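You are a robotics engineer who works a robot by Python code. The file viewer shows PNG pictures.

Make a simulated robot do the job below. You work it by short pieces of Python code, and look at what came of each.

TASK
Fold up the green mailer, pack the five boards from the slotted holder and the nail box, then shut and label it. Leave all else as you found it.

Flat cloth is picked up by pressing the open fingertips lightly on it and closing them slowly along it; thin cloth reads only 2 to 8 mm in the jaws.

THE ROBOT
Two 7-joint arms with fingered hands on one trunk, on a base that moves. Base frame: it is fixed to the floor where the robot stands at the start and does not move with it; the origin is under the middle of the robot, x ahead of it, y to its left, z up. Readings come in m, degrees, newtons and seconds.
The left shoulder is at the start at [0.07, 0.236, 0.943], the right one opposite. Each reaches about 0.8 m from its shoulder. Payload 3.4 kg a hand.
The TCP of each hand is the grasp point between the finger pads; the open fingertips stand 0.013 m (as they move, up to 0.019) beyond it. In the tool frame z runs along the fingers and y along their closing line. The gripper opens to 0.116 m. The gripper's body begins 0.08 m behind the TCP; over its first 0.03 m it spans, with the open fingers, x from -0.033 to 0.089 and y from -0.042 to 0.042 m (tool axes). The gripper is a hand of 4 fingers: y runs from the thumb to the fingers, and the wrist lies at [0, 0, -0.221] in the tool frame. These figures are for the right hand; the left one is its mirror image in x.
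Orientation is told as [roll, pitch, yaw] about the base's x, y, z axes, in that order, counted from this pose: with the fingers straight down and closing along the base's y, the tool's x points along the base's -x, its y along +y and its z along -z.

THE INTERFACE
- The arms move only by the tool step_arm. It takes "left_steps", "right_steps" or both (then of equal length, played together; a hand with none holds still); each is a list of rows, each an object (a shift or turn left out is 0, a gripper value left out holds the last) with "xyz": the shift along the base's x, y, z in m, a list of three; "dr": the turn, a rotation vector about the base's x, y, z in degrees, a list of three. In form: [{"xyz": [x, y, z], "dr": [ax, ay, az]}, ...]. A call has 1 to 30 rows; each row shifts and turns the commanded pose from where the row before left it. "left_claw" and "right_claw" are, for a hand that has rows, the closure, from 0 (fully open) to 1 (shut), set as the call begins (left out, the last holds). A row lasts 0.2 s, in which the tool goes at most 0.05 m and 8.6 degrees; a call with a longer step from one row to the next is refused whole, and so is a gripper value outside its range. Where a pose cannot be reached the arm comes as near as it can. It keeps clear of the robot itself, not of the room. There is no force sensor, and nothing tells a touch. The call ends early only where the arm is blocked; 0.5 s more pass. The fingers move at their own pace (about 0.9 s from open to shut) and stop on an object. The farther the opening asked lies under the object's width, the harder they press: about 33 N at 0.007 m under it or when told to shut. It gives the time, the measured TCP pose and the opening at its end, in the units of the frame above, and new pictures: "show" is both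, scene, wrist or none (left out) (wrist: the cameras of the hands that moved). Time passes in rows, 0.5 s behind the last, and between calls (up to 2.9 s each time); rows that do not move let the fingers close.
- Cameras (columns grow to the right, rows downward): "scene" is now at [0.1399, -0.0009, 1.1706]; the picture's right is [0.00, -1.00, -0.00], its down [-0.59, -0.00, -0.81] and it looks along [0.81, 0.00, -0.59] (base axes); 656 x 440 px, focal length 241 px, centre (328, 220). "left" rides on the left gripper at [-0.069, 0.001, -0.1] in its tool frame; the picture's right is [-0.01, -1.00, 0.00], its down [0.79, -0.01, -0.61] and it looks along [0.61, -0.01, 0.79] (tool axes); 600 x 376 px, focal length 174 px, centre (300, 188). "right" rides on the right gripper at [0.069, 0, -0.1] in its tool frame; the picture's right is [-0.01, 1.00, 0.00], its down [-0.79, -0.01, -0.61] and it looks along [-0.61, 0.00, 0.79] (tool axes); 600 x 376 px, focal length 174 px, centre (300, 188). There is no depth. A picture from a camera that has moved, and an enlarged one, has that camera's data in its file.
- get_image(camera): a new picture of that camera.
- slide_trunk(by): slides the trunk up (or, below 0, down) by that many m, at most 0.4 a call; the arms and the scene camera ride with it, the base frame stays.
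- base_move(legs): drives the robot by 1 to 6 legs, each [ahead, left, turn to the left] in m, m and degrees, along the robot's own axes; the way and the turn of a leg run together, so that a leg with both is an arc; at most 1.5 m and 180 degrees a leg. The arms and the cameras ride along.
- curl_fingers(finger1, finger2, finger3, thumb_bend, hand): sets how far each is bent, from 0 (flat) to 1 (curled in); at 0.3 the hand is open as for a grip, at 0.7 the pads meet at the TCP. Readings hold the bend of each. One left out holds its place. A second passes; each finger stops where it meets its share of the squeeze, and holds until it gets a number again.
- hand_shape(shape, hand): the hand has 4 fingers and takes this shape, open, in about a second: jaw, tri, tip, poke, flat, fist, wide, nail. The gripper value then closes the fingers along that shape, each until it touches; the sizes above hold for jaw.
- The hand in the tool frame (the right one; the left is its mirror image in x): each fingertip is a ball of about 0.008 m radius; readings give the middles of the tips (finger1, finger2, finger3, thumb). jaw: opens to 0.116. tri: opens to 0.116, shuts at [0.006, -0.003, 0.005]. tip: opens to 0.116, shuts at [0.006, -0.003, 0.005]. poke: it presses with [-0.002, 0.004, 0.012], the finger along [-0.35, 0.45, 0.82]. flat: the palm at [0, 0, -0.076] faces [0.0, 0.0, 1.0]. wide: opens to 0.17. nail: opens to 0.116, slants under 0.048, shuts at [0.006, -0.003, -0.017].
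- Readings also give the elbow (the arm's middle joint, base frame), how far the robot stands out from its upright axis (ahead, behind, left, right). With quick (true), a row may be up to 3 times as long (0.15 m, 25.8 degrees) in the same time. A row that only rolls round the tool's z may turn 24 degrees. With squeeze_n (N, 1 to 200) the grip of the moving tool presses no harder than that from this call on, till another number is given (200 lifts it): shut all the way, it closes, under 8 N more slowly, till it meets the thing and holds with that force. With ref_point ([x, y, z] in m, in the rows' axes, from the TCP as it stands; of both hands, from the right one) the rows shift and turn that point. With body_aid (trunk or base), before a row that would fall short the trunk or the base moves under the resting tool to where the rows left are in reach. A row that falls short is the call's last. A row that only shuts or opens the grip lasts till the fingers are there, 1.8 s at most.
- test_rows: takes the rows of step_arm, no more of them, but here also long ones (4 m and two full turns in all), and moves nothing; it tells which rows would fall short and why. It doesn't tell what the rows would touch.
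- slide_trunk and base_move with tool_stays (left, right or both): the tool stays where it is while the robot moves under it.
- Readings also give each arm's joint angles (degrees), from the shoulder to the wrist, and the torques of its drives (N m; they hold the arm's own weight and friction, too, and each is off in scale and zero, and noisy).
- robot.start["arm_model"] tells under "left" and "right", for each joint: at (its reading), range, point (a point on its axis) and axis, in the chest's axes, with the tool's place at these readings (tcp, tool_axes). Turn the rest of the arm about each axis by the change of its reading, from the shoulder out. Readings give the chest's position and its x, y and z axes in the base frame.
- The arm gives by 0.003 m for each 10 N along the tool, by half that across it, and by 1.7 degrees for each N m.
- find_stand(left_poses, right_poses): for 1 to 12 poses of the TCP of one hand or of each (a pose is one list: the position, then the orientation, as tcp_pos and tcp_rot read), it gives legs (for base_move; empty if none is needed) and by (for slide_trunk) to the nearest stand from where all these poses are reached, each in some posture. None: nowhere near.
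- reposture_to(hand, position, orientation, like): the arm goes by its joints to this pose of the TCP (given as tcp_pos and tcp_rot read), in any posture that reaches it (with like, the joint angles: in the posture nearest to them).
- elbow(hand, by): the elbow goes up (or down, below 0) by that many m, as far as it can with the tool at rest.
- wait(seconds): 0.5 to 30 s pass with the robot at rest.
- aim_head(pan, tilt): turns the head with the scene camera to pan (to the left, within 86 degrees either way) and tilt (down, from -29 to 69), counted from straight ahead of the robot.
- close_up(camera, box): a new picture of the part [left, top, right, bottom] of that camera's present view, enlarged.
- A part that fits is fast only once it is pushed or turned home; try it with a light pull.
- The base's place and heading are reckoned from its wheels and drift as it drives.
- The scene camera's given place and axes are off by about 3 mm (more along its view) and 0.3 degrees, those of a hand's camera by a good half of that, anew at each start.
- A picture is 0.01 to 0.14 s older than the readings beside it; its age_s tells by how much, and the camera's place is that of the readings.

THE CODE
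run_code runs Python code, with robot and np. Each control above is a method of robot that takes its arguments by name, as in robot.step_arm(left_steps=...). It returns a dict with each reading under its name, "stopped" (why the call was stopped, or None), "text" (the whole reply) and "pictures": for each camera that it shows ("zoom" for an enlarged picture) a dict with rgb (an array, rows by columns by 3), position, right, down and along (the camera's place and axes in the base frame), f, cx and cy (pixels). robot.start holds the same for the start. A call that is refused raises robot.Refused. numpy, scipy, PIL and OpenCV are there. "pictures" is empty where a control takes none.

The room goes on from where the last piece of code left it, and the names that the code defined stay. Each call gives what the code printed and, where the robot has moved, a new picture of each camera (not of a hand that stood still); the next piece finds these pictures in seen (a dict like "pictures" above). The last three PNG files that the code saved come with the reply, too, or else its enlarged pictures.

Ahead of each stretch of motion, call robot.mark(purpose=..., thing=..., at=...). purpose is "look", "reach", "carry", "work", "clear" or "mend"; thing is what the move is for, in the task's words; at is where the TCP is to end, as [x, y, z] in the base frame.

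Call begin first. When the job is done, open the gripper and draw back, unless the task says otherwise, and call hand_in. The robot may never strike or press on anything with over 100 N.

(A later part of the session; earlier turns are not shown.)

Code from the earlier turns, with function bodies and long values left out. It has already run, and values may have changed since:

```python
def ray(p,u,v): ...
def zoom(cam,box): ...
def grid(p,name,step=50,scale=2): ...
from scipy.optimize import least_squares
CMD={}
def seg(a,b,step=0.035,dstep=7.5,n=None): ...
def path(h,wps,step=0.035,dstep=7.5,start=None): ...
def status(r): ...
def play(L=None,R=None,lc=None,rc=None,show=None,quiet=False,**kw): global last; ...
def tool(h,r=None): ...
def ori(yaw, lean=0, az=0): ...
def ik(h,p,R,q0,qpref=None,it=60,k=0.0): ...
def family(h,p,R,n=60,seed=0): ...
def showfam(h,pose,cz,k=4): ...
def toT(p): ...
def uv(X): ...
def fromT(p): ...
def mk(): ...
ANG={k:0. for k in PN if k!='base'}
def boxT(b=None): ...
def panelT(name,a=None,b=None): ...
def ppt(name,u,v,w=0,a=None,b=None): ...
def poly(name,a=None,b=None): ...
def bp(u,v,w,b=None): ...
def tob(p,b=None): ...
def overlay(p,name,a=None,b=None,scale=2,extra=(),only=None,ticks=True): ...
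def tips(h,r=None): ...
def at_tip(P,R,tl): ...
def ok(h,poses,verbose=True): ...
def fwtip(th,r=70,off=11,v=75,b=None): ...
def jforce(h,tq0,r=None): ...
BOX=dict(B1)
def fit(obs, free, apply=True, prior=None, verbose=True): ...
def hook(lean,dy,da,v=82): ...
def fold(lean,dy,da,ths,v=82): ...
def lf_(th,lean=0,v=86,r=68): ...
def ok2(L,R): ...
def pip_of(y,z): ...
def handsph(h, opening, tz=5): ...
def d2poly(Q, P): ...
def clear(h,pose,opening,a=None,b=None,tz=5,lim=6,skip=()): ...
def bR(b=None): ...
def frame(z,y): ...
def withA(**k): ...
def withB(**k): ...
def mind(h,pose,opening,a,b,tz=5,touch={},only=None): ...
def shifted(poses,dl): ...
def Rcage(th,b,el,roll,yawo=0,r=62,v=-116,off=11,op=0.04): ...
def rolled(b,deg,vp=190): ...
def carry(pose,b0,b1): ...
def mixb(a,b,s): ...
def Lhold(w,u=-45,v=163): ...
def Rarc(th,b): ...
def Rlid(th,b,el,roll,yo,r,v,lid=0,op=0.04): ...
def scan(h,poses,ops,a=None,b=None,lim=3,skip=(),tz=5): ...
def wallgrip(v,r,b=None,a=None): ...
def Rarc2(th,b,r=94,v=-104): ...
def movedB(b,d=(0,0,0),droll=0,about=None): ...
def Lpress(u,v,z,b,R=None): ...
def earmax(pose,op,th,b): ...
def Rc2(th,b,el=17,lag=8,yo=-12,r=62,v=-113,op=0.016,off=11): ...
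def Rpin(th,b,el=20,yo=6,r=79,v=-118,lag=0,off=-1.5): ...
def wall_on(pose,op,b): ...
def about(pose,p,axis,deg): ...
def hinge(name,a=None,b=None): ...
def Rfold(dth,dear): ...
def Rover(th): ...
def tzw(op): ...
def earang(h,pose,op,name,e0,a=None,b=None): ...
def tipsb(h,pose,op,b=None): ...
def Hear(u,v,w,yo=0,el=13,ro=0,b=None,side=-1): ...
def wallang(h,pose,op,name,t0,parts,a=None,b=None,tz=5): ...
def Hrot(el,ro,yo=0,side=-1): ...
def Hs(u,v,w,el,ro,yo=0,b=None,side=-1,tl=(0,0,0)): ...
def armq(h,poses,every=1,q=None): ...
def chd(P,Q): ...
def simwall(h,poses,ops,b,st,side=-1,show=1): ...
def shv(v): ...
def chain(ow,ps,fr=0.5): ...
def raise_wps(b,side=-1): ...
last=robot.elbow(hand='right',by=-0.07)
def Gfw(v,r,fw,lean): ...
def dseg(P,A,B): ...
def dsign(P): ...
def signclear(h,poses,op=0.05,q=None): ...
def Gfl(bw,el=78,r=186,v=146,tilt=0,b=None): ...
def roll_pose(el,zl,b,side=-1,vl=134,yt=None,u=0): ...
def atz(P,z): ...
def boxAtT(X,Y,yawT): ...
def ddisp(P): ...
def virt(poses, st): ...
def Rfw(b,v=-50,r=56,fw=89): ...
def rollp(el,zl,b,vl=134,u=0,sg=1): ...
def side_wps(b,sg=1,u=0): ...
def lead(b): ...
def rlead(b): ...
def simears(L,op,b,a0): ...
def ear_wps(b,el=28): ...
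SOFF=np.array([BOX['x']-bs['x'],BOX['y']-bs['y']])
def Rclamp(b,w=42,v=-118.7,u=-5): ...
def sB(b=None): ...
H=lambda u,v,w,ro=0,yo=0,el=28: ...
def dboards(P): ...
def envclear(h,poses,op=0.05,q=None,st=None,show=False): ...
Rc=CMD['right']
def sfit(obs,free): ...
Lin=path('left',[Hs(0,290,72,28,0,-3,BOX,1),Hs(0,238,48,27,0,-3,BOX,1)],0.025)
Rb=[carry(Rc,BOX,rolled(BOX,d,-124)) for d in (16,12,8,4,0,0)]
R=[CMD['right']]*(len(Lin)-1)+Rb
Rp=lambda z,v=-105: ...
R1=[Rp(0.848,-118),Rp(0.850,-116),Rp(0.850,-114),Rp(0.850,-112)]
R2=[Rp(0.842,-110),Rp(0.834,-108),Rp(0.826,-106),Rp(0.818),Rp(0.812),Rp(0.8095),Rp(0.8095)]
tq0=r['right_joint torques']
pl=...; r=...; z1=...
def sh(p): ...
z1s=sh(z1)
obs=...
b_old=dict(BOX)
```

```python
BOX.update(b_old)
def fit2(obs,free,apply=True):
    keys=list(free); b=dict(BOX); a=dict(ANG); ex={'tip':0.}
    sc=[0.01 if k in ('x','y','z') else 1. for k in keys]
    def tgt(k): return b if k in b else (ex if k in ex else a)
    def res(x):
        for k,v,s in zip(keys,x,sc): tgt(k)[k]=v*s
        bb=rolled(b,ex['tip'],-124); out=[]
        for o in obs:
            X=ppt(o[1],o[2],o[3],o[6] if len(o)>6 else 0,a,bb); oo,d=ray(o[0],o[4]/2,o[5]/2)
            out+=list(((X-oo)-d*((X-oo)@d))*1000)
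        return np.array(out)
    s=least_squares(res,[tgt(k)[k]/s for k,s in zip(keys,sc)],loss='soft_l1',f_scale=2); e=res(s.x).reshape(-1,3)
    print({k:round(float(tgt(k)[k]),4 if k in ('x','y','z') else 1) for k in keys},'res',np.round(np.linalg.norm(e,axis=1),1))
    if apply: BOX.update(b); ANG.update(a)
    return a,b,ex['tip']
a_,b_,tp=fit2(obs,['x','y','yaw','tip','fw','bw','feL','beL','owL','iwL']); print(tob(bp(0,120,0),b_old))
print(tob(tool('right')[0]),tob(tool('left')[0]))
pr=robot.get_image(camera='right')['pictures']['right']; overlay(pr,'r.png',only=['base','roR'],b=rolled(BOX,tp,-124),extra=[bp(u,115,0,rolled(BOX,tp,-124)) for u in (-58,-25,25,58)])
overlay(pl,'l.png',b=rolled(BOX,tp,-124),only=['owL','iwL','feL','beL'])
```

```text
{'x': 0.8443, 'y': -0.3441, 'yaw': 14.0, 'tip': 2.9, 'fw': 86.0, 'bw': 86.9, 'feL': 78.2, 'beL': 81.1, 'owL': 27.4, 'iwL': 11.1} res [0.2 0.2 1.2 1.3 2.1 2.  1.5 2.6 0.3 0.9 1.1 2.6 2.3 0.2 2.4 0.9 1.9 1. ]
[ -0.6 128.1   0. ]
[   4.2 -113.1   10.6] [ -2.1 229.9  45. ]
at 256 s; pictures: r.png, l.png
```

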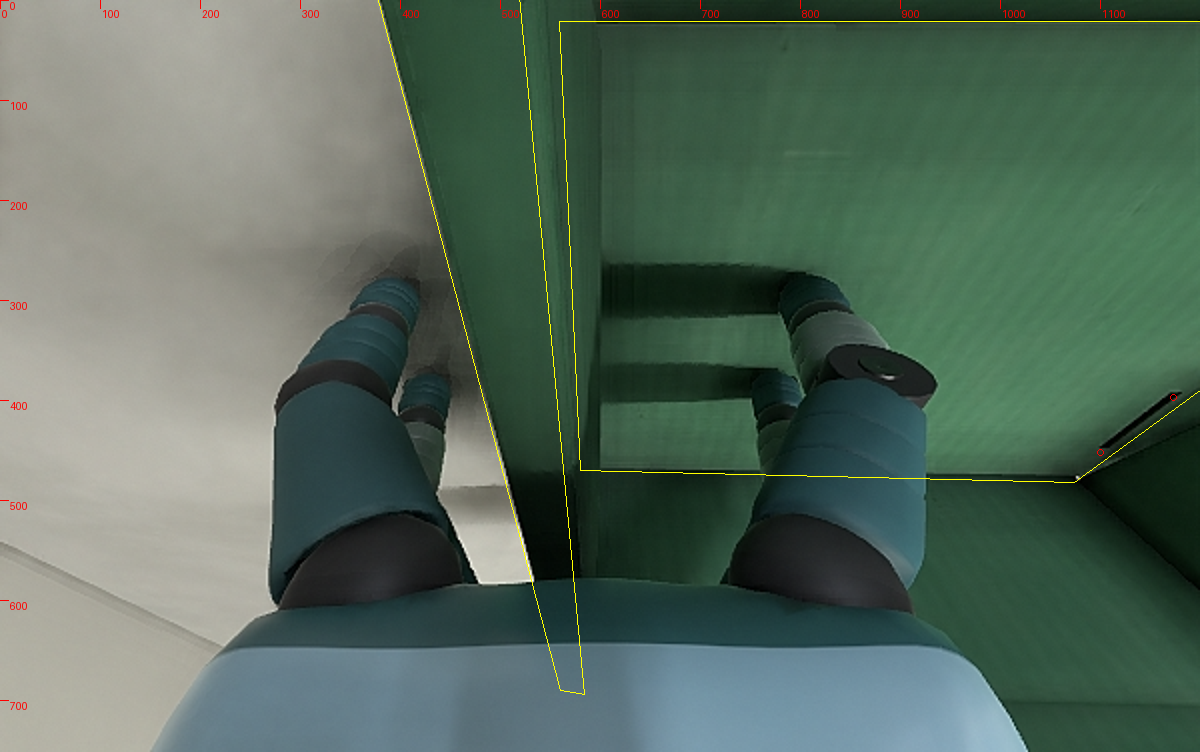

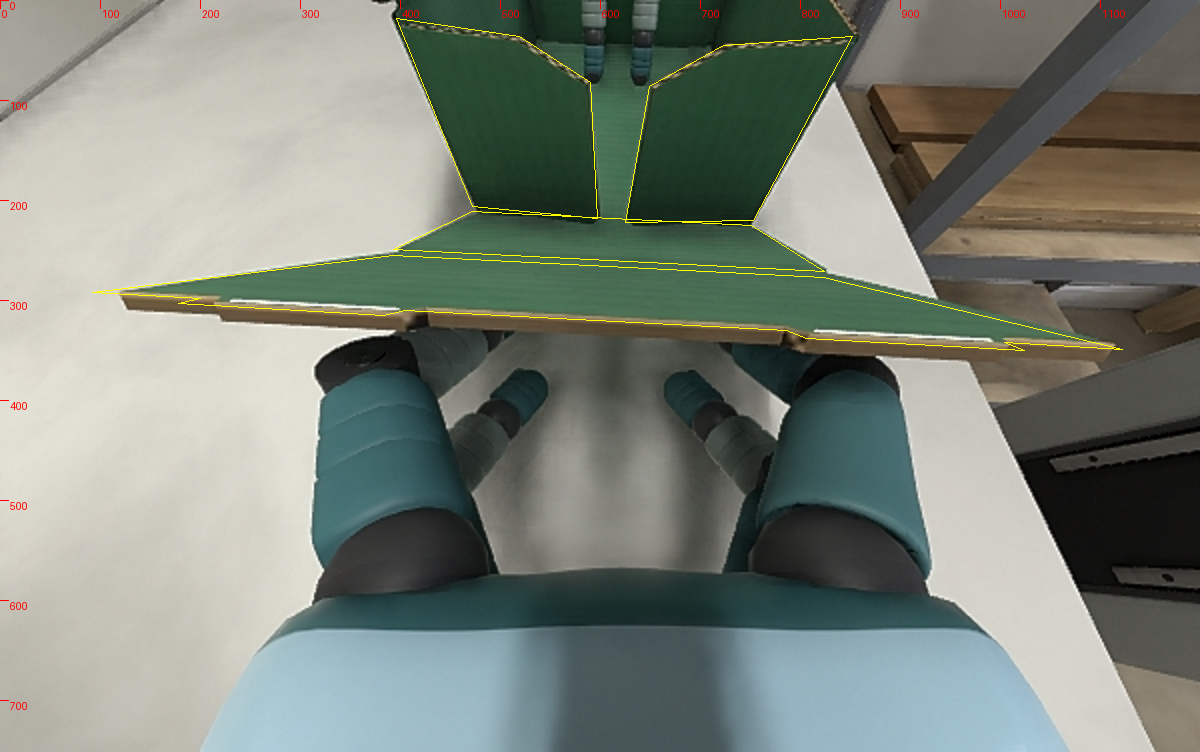

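```python
U0=-16
def raiseL(b,u=U0,sg=-1):
    return [Hs(-6,226,68,23,14*sg,-3,b,1),Hs(-10,200,95,20,42*sg,-3,b,1),Hs(u,174,110,18,70*sg,-2,b,1),rollp(17,86,b,139,u,sg),rollp(27,89,b,135.5,u,sg)]
def rollL(b,u=U0,sg=-1): return [rollp(el,zl,b,134,u,sg) for el,zl in ((48,95),(64,88),(66,63),(78,56),(88,48),(90,39))]
L=path('left',raiseL(BOX),0.014,7); L2=path('left',rollL(BOX),0.012,6,start=L[-1])
print(len(L),len(L2),ok('left',L+L2))
ANG.update(fw=86,bw=87)
o=simwall('left',L+L2,0.045,BOX,(27,10),1)
print(envclear('left',L+L2,0.045,show=4).min(0))
```

```text
17 15 True
0 ow 25.0 psi 4.0 [('f3mid', 'i', 47), ('f3mid', 'i', 54), ('f3mid', 'i', 61), ('f3mid', 'i', 68)] | 
1 ow 47.0 psi 1.0 [('thtip', 'i', 28)] | 
2 ow 50.0 psi 1.0 [('thtip', 'i', 34)] | 
3 ow 54.0 psi 2.0 [('thtip', 'i', 35)] | 
4 ow 58.0 psi 1.0 [('thtip', 'i', 38)] | 
5 ow 62.0 psi 0.0 [('thtip', 'i', 41)] | 
6 ow 65.0 psi 1.0 [('thtip', 'i', 44)] | 
7 ow 68.0 psi 1.0 [('thtip', 'i', 48)] | 
8 ow 71.0 psi 1.0 [('thtip', 'i', 50)] | 
9 ow 72.0 psi 6.0 [('thtip', 'i', 51)] | 
10 ow 75.0 psi 5.0 [('thtip', 'i', 53)] | 
11 ow 77.0 psi 6.0 [('thtip', 'i', 55)] | 
12 ow 80.0 psi 11.0 [('thtip', 'i', 53)] | 
13 ow 83.0 psi 16.0 [('f3tip', 'i', 48), ('thtip', 'i', 53)] | 
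14 ow 87.0 psi 18.0 [('f3tip', 'i', 53), ('thtip', 'i', 53)] | 
15 ow 88.0 psi 22.0 [('f3tip', 'i', 53), ('thtip', 'i', 53)] | 
16 ow 91.0 psi 21.0 [('f3tip', 'i', 53), ('thtip', 'i', 53)] | 
17 ow 92.0 psi 24.0 [('f3tip', 'i', 52), ('thtip', 'i', 52)] | 
18 ow 93.0 psi 27.0 [('f3tip', 'i', 52), ('thtip', 'i', 52)] | 
19 ow 93.0 psi 32.0 [('f3tip', 'i', 52), ('thtip', 'i', 52)] | 
20 ow 93.0 psi 37.0 [('f3tip', 'i', 52), ('thtip', 'i', 52)] | 
21 ow 92.0 psi 47.0 [('f3tip', 'i', 49), ('thtip', 'i', 49)] | 
22 ow 88.0 psi 63.0 [('f3tip', 'i', 50), ('thtip', 'i', 50)] | 
23 ow 93.0 psi 63.0 [('f3tip', 'i', 42), ('thtip', 'i', 42)] | feL:f2tip+5
24 ow 93.0 psi 74.0 [('f3tip', 'i', 37), ('thtip', 'i', 37)] | feL:f2tip+2
25 ow 89.0 psi 92.0 [('f1tip', 'o', 72), ('f2tip', 'o', 72), ('f3tip', 'i', 39), ('thtip', 'i', 39)] | feL:f2tip+2 beL:f1tip+4
26 ow 88.0 psi 105.0 [('f1tip', 'o', 64), ('f2tip', 'o', 64), ('f3tip', 'i', 40), ('thtip', 'i', 40)] | feL:f2tip+2 beL:f1tip+3
27 ow 88.0 psi 116.0 [('f1tip', 'o', 61), ('f2tip', 'o', 61), ('f3tip', 'i', 42), ('thtip', 'i', 42)] | feL:f2tip+2 beL:f1tip+3
28 ow 88.0 psi 125.0 [('f1tip', 'o', 57), ('f2tip', 'o', 57), ('f3tip', 'i', 47), ('thtip', 'i', 47)] | feL:f2tip+2,f2mid+6 beL:f1tip+3
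29 ow 88.0 psi 133.0 [('f1tip', 'o', 53), ('f2tip', 'o', 53), ('f3tip', 'i', 51), ('thtip', 'i', 51)] | feL:f2tip+2,f2mid+5 beL:f1tip+3,f1mid+6
30 ow 88.0 psi 140.0 [('f1tip', 'o', 49), ('f2tip', 'o', 49), ('f3tip', 'i', 56), ('thtip', 'i', 56)] | feL:f2tip+2,f2mid+4 beL:f1tip+3,f1mid+5
31 ow 87.0 psi 146.0 [('f1tip', 'o', 41), ('f2tip', 'o', 41), ('f3tip', 'i', 65), ('thtip', 'i', 65)] | feL:f2tip+2,f2mid+4 beL:f1tip+2,f1mid+4
0 [  48.   45.  -91.  108.  -63.   21. -160.] elb [0.59 0.12 1.07] wr [ 0.72 -0.13  0.95] [0.062 0.017 0.031 0.   ]
4 [  50.   45.  -92.  110.  -55.   19. -145.] elb [0.59 0.12 1.07] wr [ 0.72 -0.14  0.96] [0.069 0.027 0.038 0.   ]
8 [  55.   42.  -98.  112.  -48.   14. -124.] elb [0.61 0.11 1.08] wr [ 0.71 -0.15  0.98] [0.076 0.042 0.051 0.   ]
12 [  61.   36. -103.  111.  -36.   10. -104.] elb [0.64 0.09 1.09] wr [ 0.71 -0.18  0.98] [0.082 0.057 0.066 0.   ]
16 [  84.   22. -119.  111.  -25.   -0.  -83.] elb [0.7  0.03 1.17] wr [ 0.71 -0.23  1.02] [0.106 0.116 0.152 0.   ]
20 [ 115.   -4. -134.  109.   -6.   -1.  -67.] elb [ 0.7  -0.08  1.31] wr [ 0.71 -0.29  1.09] [0.158 0.208 0.307 0.   ]
24 [ 127.  -22. -137.  100.  -10.   11.  -44.] elb [ 0.66 -0.17  1.34] wr [ 0.71 -0.35  1.1 ] [0.2   0.249 0.377 0.011]
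28 [ 110.  -22. -128.   88.  -61.   36.   -3.] elb [ 0.68 -0.17  1.28] wr [ 0.71 -0.4   1.09] [0.198 0.257 0.347 0.001]
31 [  88.  -22. -115.   73.  -85.   66.    0.] elb [ 0.69 -0.17  1.19] wr [ 0.71 -0.45  1.07] [0.169 0.228 0.28  0.002]
[0.0619 0.0171 0.0313 0.    ]
at 256 s; pictures: scene
```

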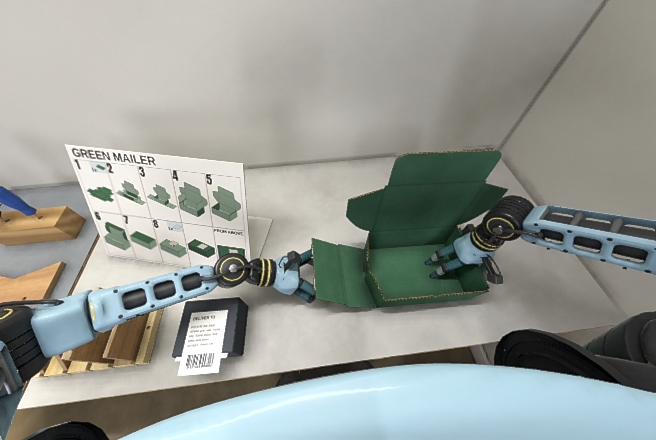

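```python
Pr=CMD['right']; tipin=Pr[0]+Pr[1]@np.array([0,0.066,0.005])
Pr2=about(Pr,tipin,bR()[:,0],-4.5); Pr2=(Pr2[0]-[0,0,0.004],Pr2[1])
R=seg(Pr,Pr2,n=2)
LL=[CMD['left']]+L
if ok2(LL,R):
    robot.mark(purpose='work',thing='green mailer left side wall',at=[float(x) for x in LL[-1][0]])
    r=play(L=LL,R=R,show='both'); print(r['right_fingertips'],jforce('right',tq0)); print(np.round(tips('right')[:,2],4))
    z1=zoom('scene',[310,200,440,320]); overlay(sh(z1),'z1.png',a=withA(owL=88,roL=10,iwL=10,feL=90,beL=90),only=['feL','beL','fw','owL','iwL'])
    pr=r['pictures']['right']; overlay(pr,'r.png',only=['base','roR'],extra=[bp(u,115,0) for u in (-58,-25,25,58)])
```

```text
t 259.9 stopped None
left [ 0.797  -0.2235  0.9222] [-63.3, -0.2, 13.9] err mm [-1.3  2.1 -0. ] deg 0.4 open 0.0451 elb [0.6593, 0.2211, 1.1666] q [83.1, 23.1, -119.1, 111.2, -26.2, -0.1, -83.1]
right [ 0.8752 -0.4519  0.8169] [-3.2, -0.2, 14.6] err mm [1.5 0.8 6.2] deg 1.3 open 0.1139 elb [0.701, -0.638, 1.1939] q [76.3, 89.1, -110.8, 120.9, -112.4, 62.9, 131.8]
chest [0.4491, -0.1852, 1.212]
[[0.0194, 0.0651, 0.0042], [-0.0186, 0.0656, 0.0056], [-0.0192, -0.0649, 0.0038], [0.019, -0.0657, 0.0056]] [-0.388  -1.164  -9.8822]
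[0.809  0.8077 0.8168 0.8149]
at 260 s; pictures: scene, right, left, z1.png, r.png
```

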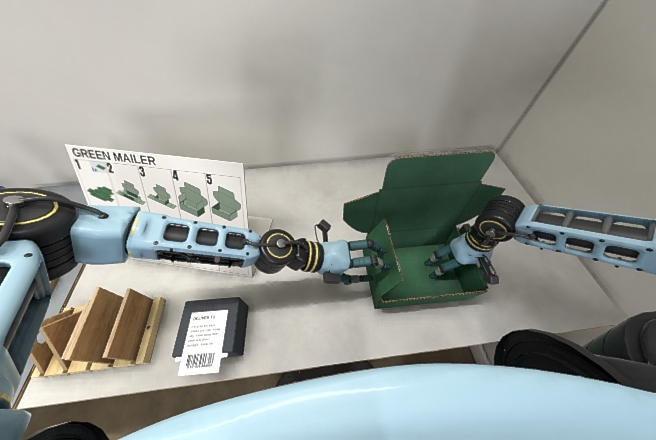

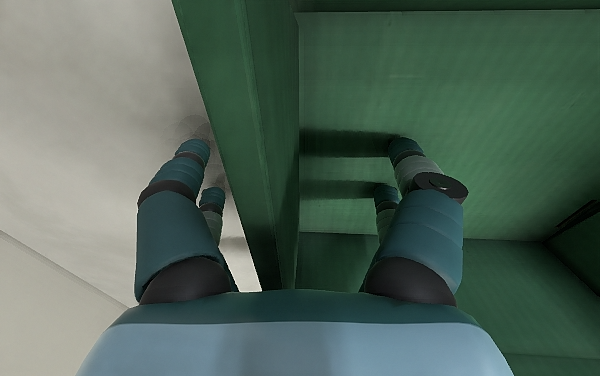

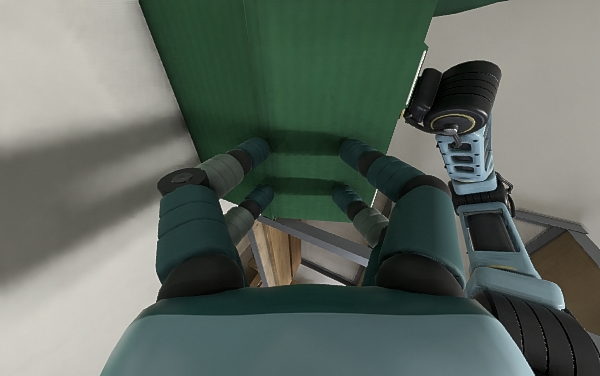

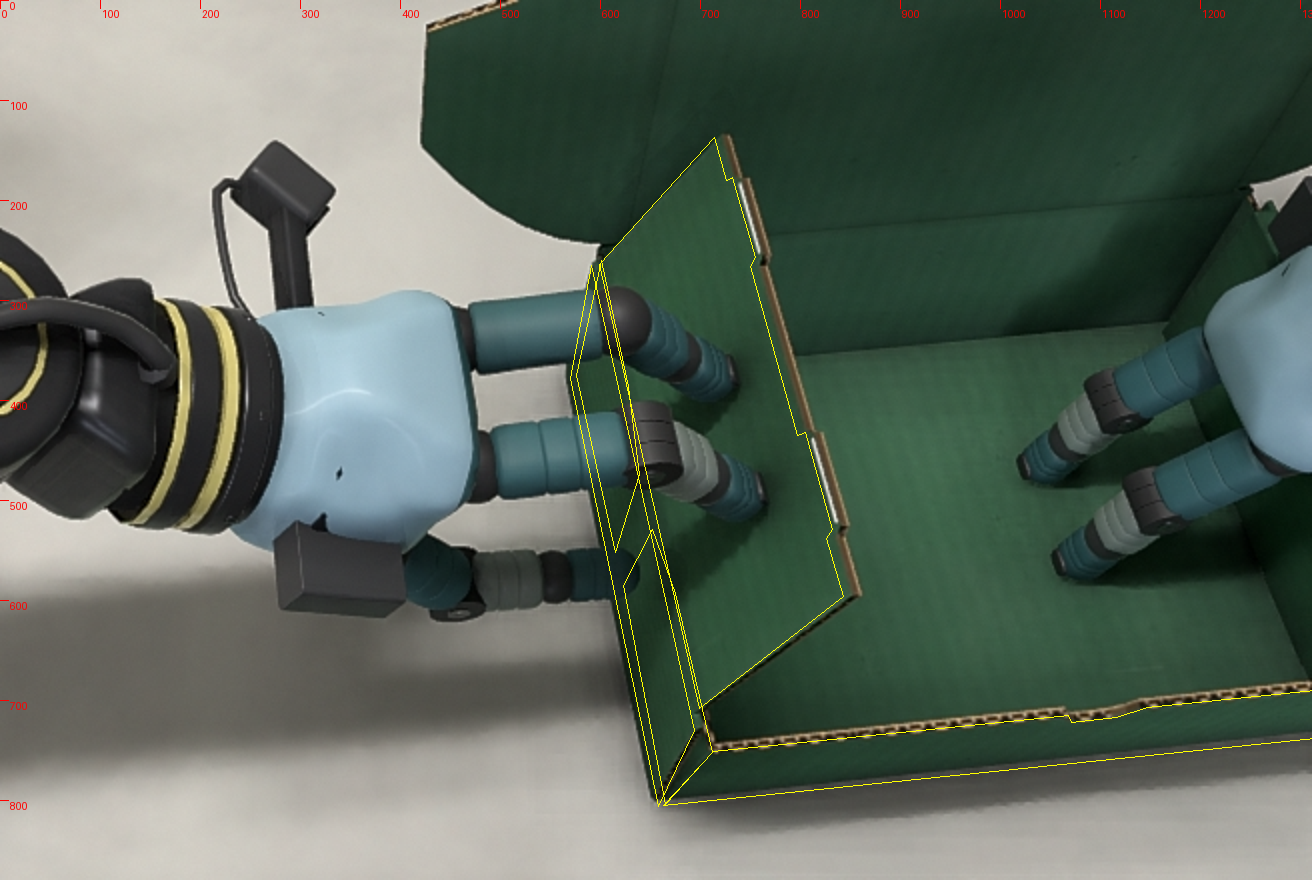

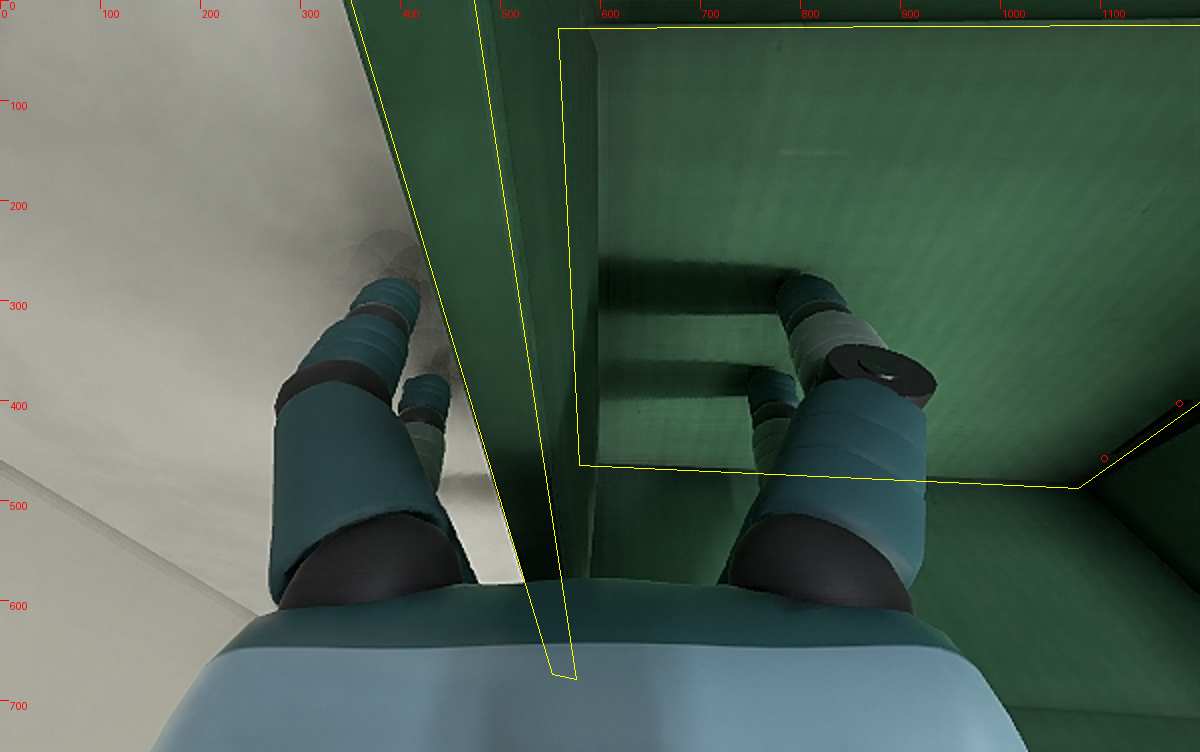

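```python
L2=path('left',rollL(BOX),0.012,6)
Lc=(bp(U0,118,43),L2[-1][1])
print(ok('left',L2+[Lc]))
for q0 in ([83,23,-119,111,-26,0,-83],[65,28,-100,108,-70,15,-45]):
    envclear('left',[CMD['left']]+L2+[Lc],0.045,q=q0,show=3); print()
scan('left',L2+[Lc],0.045,a=withA(bw=87),skip=('owL','roL','iwL','feL','beL'),lim=14)
```

```text
True
0 [  84.   22. -119.  111.  -26.   -0.  -83.] elb [0.7  0.03 1.17] wr [ 0.71 -0.23  1.02] [0.106 0.116 0.152 0.   ]
3 [ 108.    3. -132.  111.  -11.   -3.  -70.] elb [ 0.71 -0.05  1.28] wr [ 0.71 -0.28  1.07] [0.143 0.186 0.273 0.   ]
6 [ 125.  -17. -136.  104.    1.    6.  -59.] elb [ 0.66 -0.15  1.34] wr [ 0.71 -0.33  1.1 ] [0.188 0.244 0.361 0.   ]
9 [ 124.  -22. -137.   99.  -19.   11.  -36.] elb [ 0.66 -0.17  1.33] wr [ 0.71 -0.35  1.09] [0.198 0.249 0.372 0.012]
12 [ 110.  -22. -128.   87.  -62.   36.   -3.] elb [ 0.68 -0.17  1.28] wr [ 0.71 -0.4   1.09] [0.197 0.257 0.346 0.001]
15 [  87.  -22. -115.   73.  -85.   66.    0.] elb [ 0.69 -0.17  1.19] wr [ 0.71 -0.45  1.07] [0.169 0.227 0.279 0.002]
16 [  88.  -19. -116.   77.  -86.   65.    1.] elb [ 0.69 -0.16  1.19] wr [ 0.71 -0.44  1.07] [0.164 0.225 0.273 0.   ]

0 [  85.   21. -121.  111.  -83.   -2.  -24.] elb [0.7  0.03 1.17] wr [ 0.71 -0.23  1.02] [0.106 0.117 0.157 0.   ]
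3 [ 112.   -1. -135.  111.  -56.   -6.  -21.] elb [ 0.7  -0.07  1.3 ] wr [ 0.71 -0.28  1.07] [0.146 0.186 0.285 0.   ]
6 [ 120.  -13. -133.  104.  -48.    9.  -15.] elb [ 0.68 -0.13  1.33] wr [ 0.71 -0.33  1.1 ] [0.183 0.244 0.347 0.   ]
9 [ 119.  -19. -134.   99.  -47.   15.  -13.] elb [ 0.67 -0.15  1.32] wr [ 0.71 -0.35  1.09] [0.193 0.249 0.359 0.   ]
12 [ 110.  -22. -128.   87.  -62.   36.   -3.] elb [ 0.68 -0.17  1.28] wr [ 0.71 -0.4   1.09] [0.197 0.257 0.346 0.001]
15 [  87.  -22. -115.   73.  -85.   66.    0.] elb [ 0.69 -0.17  1.19] wr [ 0.71 -0.45  1.07] [0.169 0.227 0.279 0.002]
16 [  88.  -19. -116.   77.  -86.   65.    1.] elb [ 0.69 -0.16  1.19] wr [ 0.71 -0.44  1.07] [0.164 0.225 0.273 0.   ]

  left 14 lid:cam+14 flL:cam+14
  left 15 lid:cam+14 flL:cam+13
at 260 s; pictures: scene
```

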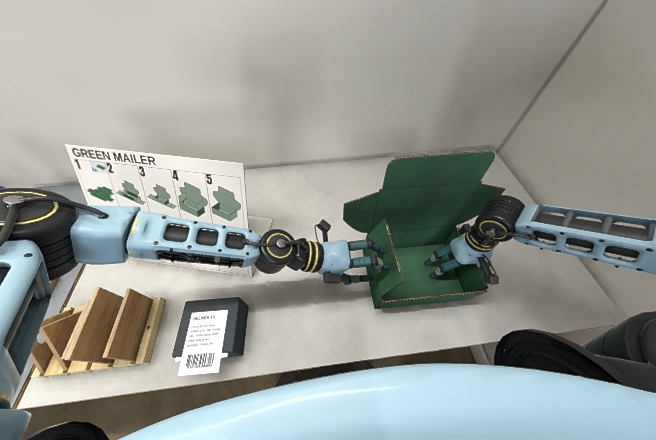

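```python
r=robot.elbow(hand='left',by=-0.06); last=r; status(r); print(r['text'][:200])
print(ok('left',L2+[Lc])); envclear('left',L2+[Lc],0.045,show=3);
```

```text
t 260.3 stopped None
left [ 0.7973 -0.2241  0.9214] [-63.3, -0.2, 13.9] err mm [-1.   1.5 -0.8] deg 0.4 open 0.0437 elb [0.6589, 0.2239, 1.1656] q [83.2, 22.9, -119.2, 111.2, -26.1, -0.2, -83.1]
right [ 0.8752 -0.4519  0.8169] [-3.2, -0.2, 14.6] err mm [1.5 0.8 6.2] deg 1.3 open 0.1139 elb [0.701, -0.638, 1.1939] q [76.3, 89.1, -110.8, 120.9, -112.4, 62.9, 131.9]
chest [0.4491, -0.1853, 1.212]
time: 260.3
left_tcp_pos: [0.7973, -0.2241, 0.9214]
left_tcp_rot: [-63.3, -0.2, 13.9]
left_opening: 0.0437
left_shape: jaw
left_bend: [0.55, 0.55, 0.55, 0.55]
left_fingertips: [[-0.0191, 0.0302, 0.005
True
0 [  93.   16. -125.  111.  -21.   -3.  -78.] elb [0.71 0.01 1.21] wr [ 0.71 -0.25  1.04] [0.118 0.14  0.194 0.   ]
3 [ 115.   -4. -134.  109.   -6.   -1.  -66.] elb [ 0.7  -0.08  1.31] wr [ 0.71 -0.29  1.09] [0.158 0.208 0.307 0.   ]
6 [ 129.  -22. -137.  101.   -3.   11.  -51.] elb [ 0.65 -0.17  1.35] wr [ 0.71 -0.35  1.11] [0.202 0.25  0.38  0.008]
9 [ 122.  -22. -137.   98.  -29.   12.  -28.] elb [ 0.67 -0.17  1.33] wr [ 0.71 -0.36  1.09] [0.196 0.249 0.367 0.011]
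12 [ 103.  -22. -124.   82.  -69.   48.   -0.] elb [ 0.69 -0.17  1.25] wr [ 0.71 -0.42  1.08] [0.189 0.261 0.324 0.001]
15 [  88.  -19. -116.   77.  -86.   65.    1.] elb [ 0.69 -0.16  1.19] wr [ 0.71 -0.44  1.07] [0.164 0.226 0.273 0.   ]
at 260 s; pictures: scene
```

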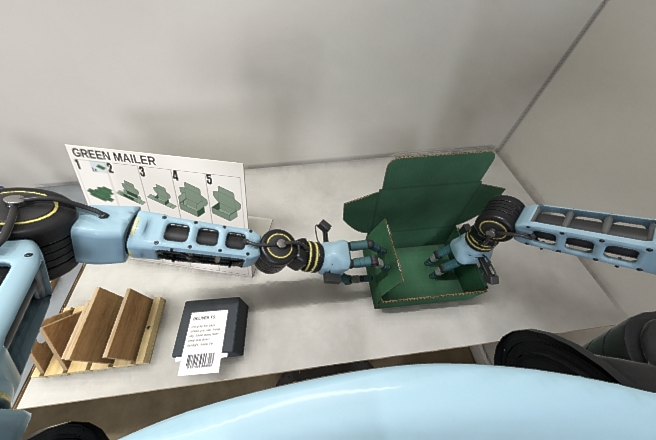

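```python
print(r['text'][-250:])
robot.mark(purpose='work',thing='green mailer left inner wall',at=[float(x) for x in L2[-1][0]])
r=play(L=L2[:5],show='scene'); print(toT(r['left_elbow']))
z1=zoom('scene',[310,200,440,320]); grid(z1,'z1.png')
```

```text
0.222]
robot x, y, heading: [0.4477, -0.1856, 18.3]
stands out: [0.424, 0.263, 0.387, 0.573]
chest position: [0.4491, -0.1853, 1.212]
chest axes: [[0.9494, 0.3141, -0.0009], [-0.3141, 0.9494, 0.0], [0.0008, 0.0003, 1.0]]
head pan, tilt: [-10.0, 55.0]
t 261.9 stopped None
left [ 0.801  -0.2379  0.9187] [-37.2, 0.0, 14.0] err mm [-0.5  0.7  0.2] deg 0.5 open 0.0455 elb [0.6873, 0.0725, 1.3261] q [120.2, -9.5, -134.9, 108.2, -3.4, 1.4, -62.9]
right [ 0.8753 -0.452   0.8166] [-3.0, 0.1, 14.7] err mm [1.6 0.7 5.9] deg 1.5 open 0.1135 elb [0.701, -0.6397, 1.1923] q [76.3, 88.9, -110.8, 120.7, -112.1, 63.1, 131.8]
chest [0.4492, -0.186, 1.2119]
[ 0.6819 -0.1126  1.3261]
at 262 s; pictures: scene, left, z1.png
```

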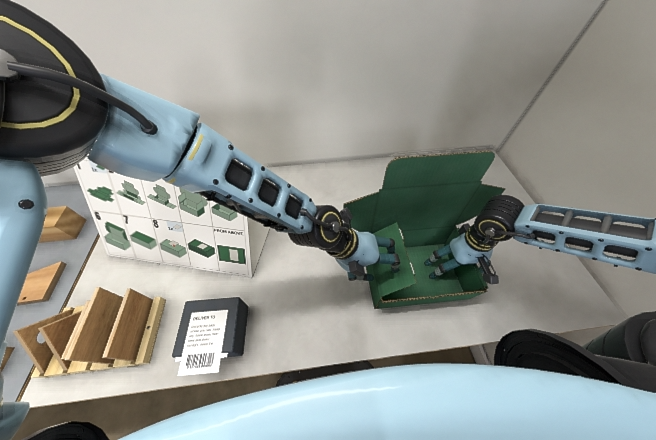

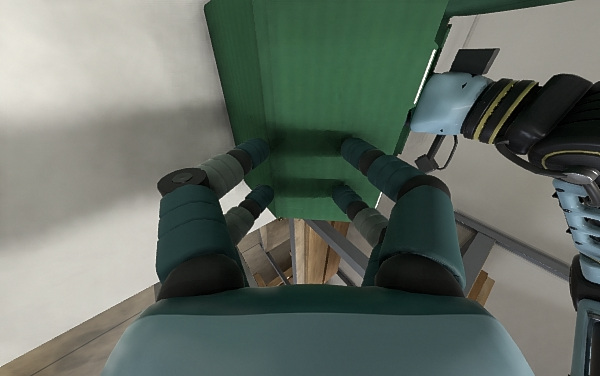

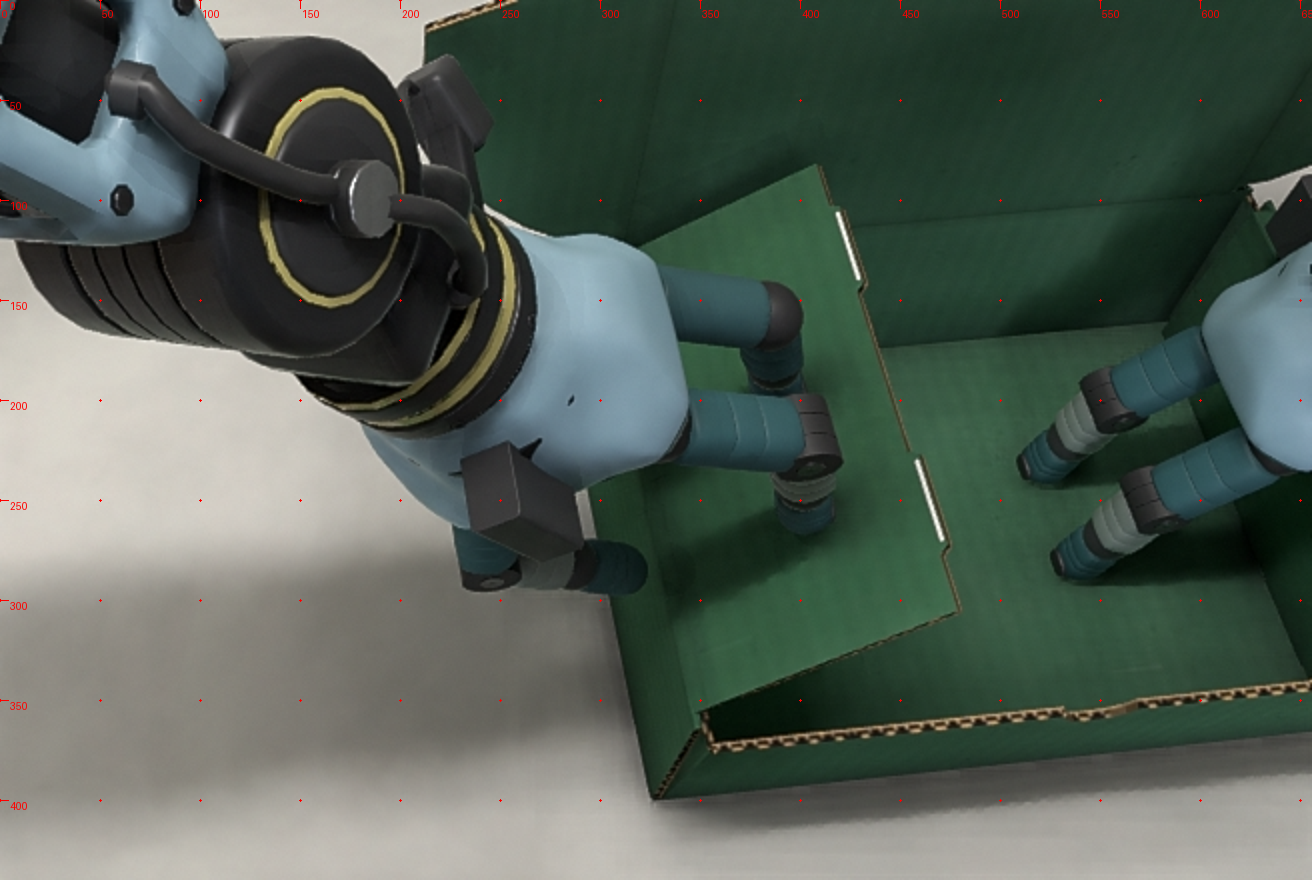

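```python
print(ok('left',L2[5:]+[Lc]))
r=play(L=L2[5:10]); print(toT(r['left_elbow']))
if r['left_elbow'][2]>1.27 and abs(r['left_joint angles'][5])>8:
    r=robot.elbow(hand='left',by=-0.10); last=r; status(r)
z1=zoom('scene',[310,200,440,320]); grid(z1,'z1.png')
```

```text
True
t 265.1 stopped None
left [ 0.8016 -0.2421  0.8827] [-24.3, 0.1, 14.0] err mm [-1.   0.9 -1.1] deg 0.3 open 0.0445 elb [0.707, 0.1177, 1.2107] q [91.9, -0.9, -113.7, 98.8, -95.2, 42.1, 7.4]
right [ 0.8754 -0.4521  0.8169] [-3.0, -0.2, 14.7] err mm [1.7 0.6 6.2] deg 1.5 open 0.1143 elb [0.701, -0.6397, 1.1923] q [75.4, 89.0, -110.0, 120.8, -112.4, 63.0, 131.9]
chest [0.4476, -0.1872, 1.2113]
[ 0.7129 -0.0743  1.2107]
at 265 s; pictures: scene, left, z1.png
```

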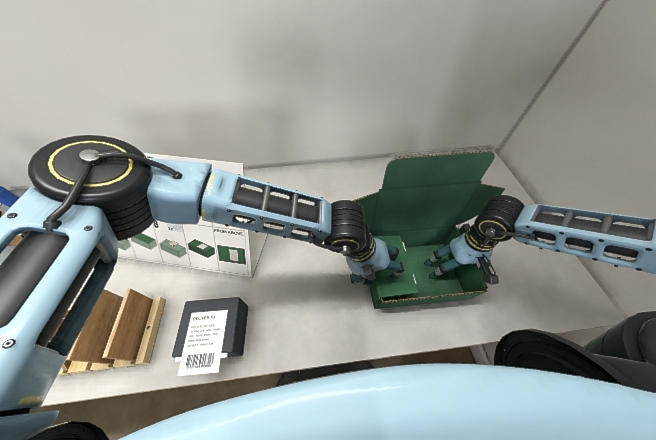

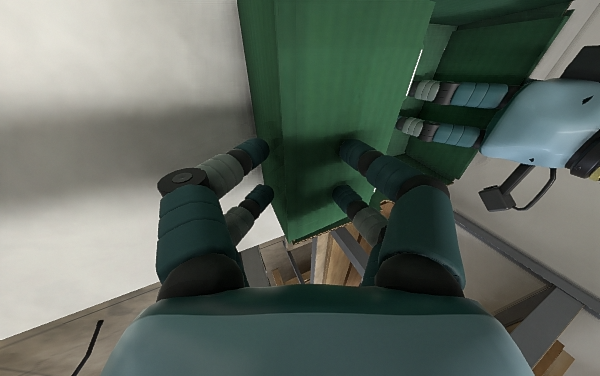

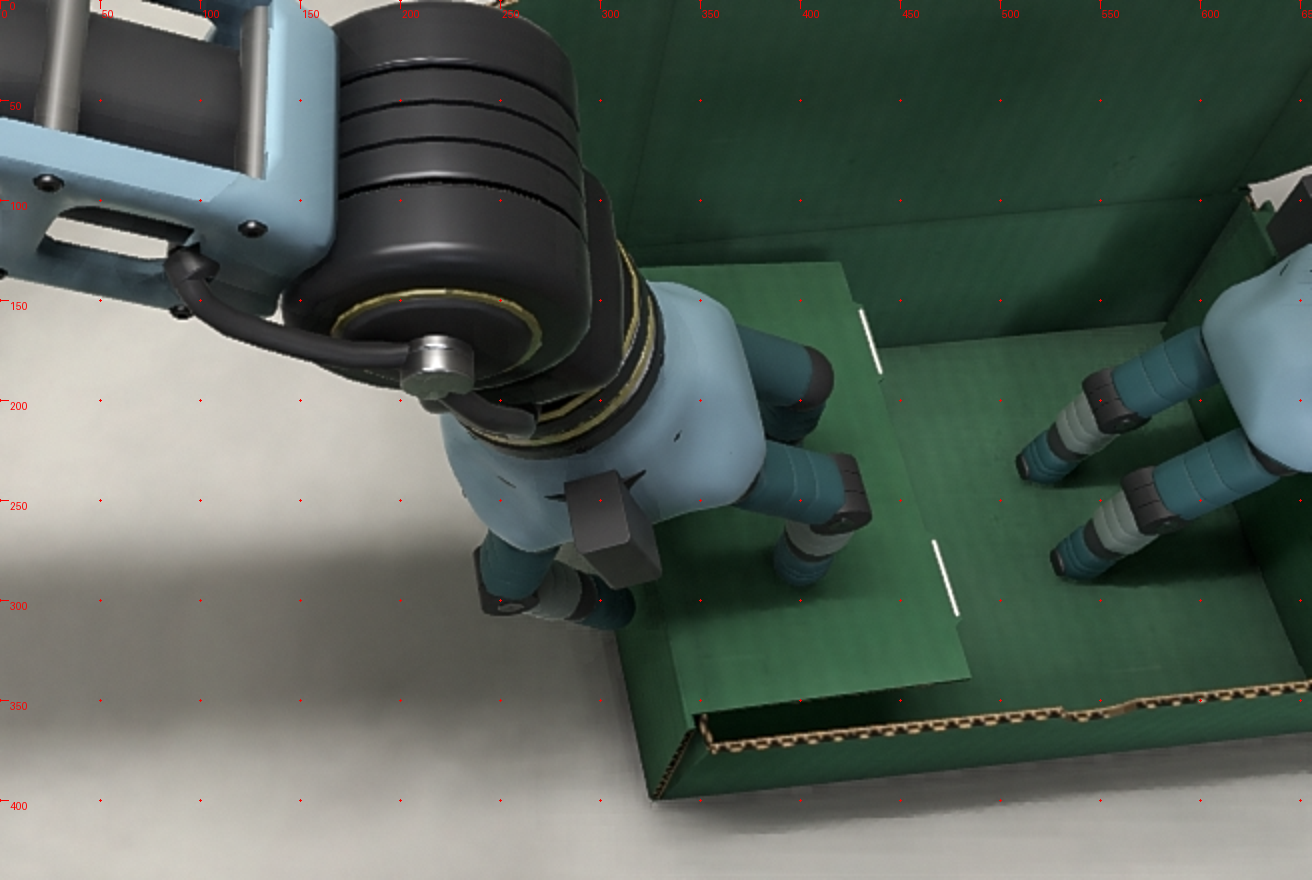

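```python
if ok('left',L2[10:]+[Lc]):
    r=play(L=L2[10:],show='both'); print(toT(r['left_elbow']))
    z1=zoom('scene',[310,200,440,320]); grid(z1,'z1.png')
    pl=r['pictures']['left']; overlay(pl,'l.png',a=withA(owL=90,roL=85,iwL=95),only=['base','roL'],extra=[bp(u,115,0) for u in (-58,-25,25,58)])
```

```text
t 266.7 stopped None
left [ 0.8019 -0.247   0.8476] [-0.2, 0.1, 14.0] err mm [-1.8  0.5 -0.2] deg 0.2 open 0.0466 elb [0.7078, 0.0221, 1.1898] q [87.7, -21.1, -114.9, 74.7, -85.5, 66.0, 1.0]
right [ 0.8754 -0.452   0.8168] [-3.0, -0.1, 14.7] err mm [1.7 0.7 6.1] deg 1.5 open 0.1141 elb [0.7005, -0.6355, 1.1935] q [75.4, 88.8, -110.0, 120.8, -112.4, 62.9, 132.0]
chest [0.4487, -0.1862, 1.2128]
[ 0.6883 -0.1667  1.1898]
at 267 s; pictures: scene, left, z1.png, l.png
```

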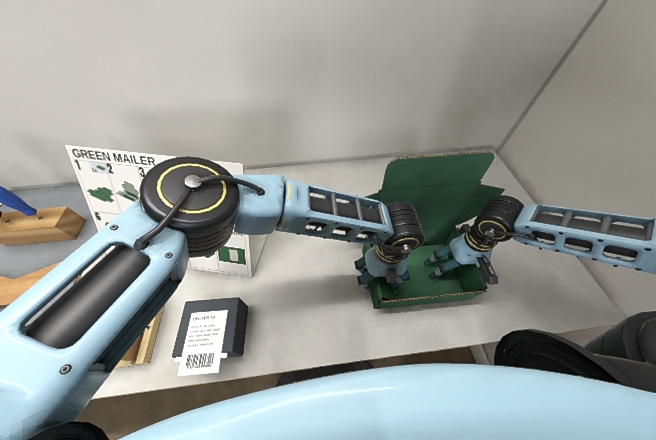

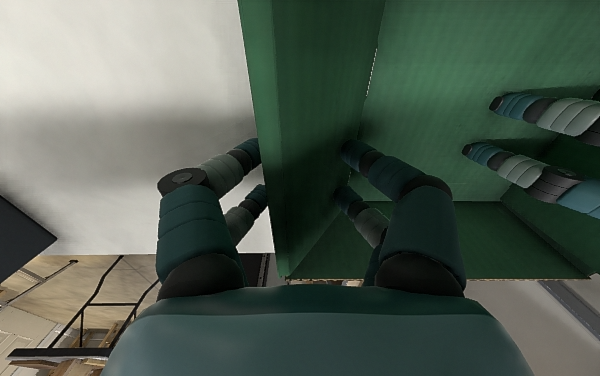

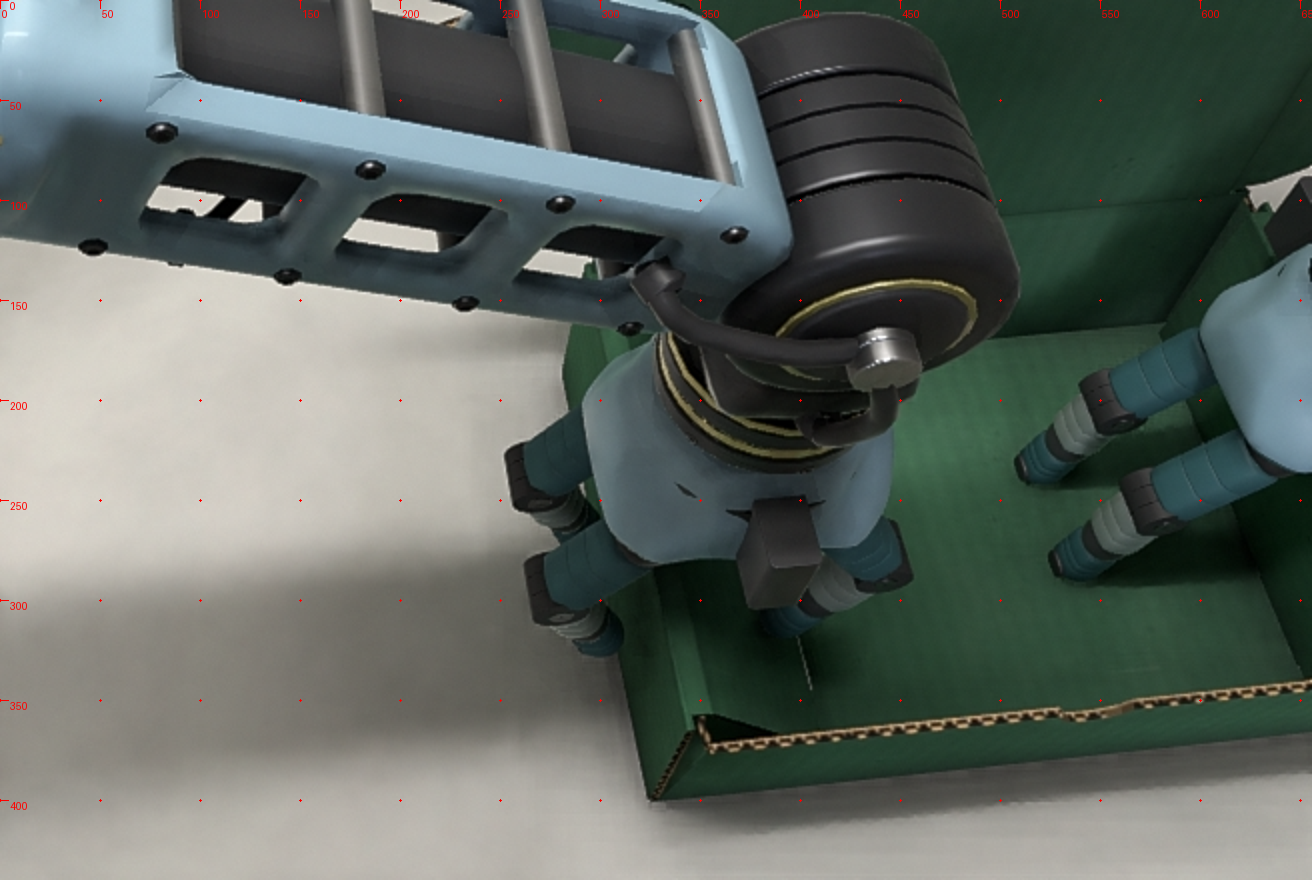

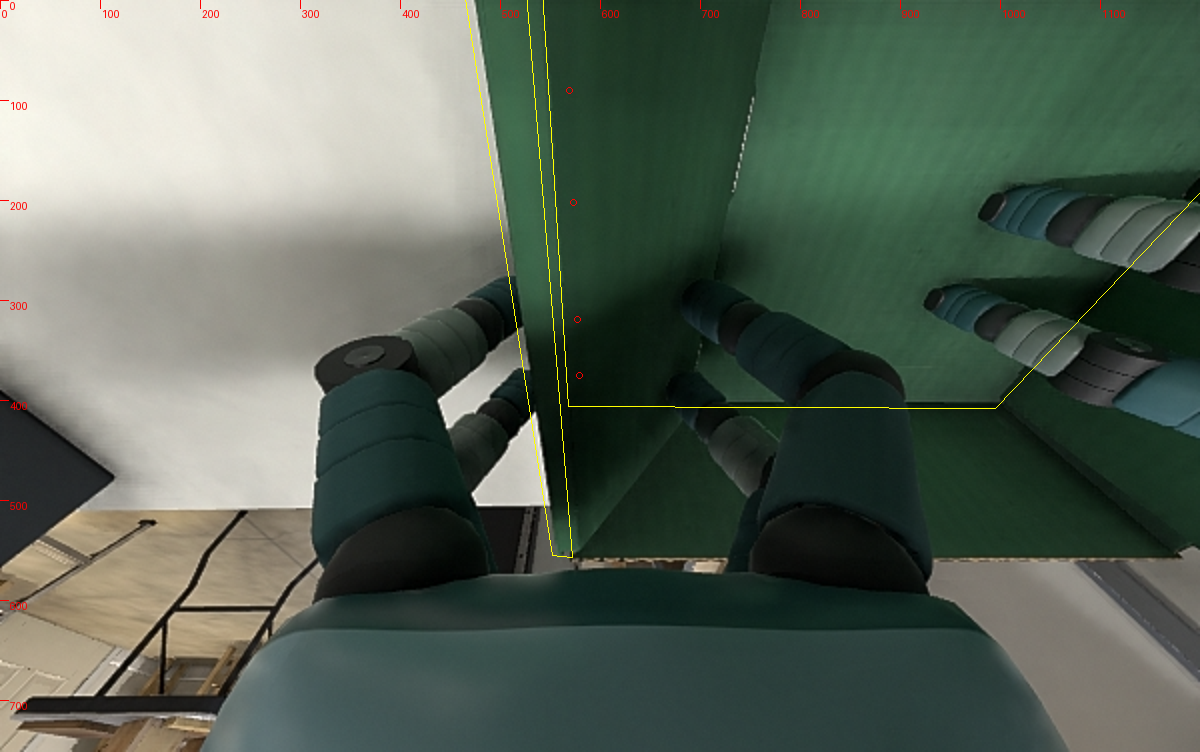

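```python
Lc=(bp(U0,118,43),L2[-1][1])
L=seg(CMD['left'],Lc,n=4)+[Lc]*3
r=play(L=L,lc=1.0,show='both'); print(r['left_fingertips'])
z1=zoom('scene',[310,200,440,320]); grid(z1,'z1.png')
pl=robot.get_image(camera='left')['pictures']['left']; grid(pl,'l.png')
pr=robot.get_image(camera='right')['pictures']['right']; z3=zoom('right',[480,150,600,260]); grid(z3,'z3.png')
```

```text
t 268.7 stopped None
left [ 0.7995 -0.2292  0.8446] [0.1, 0.0, 14.0] err mm [-0.7  4.3 -2.2] deg 0.1 open 0.0235 elb [0.7137, 0.0368, 1.183] q [85.7, -17.2, -113.2, 78.5, -89.8, 67.8, 2.3]
right [ 0.8765 -0.4512  0.8177] [-3.0, 0.0, 14.7] err mm [2.8 1.5 7. ] deg 1.5 open 0.1131 elb [0.7005, -0.6355, 1.1935] q [75.5, 89.1, -109.9, 120.7, -112.0, 63.0, 131.5]
chest [0.4484, -0.1857, 1.2117]
[[-0.0188, 0.0014, -0.0003], [0.0191, 0.001, 0.0007], [0.019, -0.0167, 0.0014], [-0.0183, -0.0173, -0.0001]]
at 269 s; pictures: scene, left, z1.png, l.png, z3.png
```

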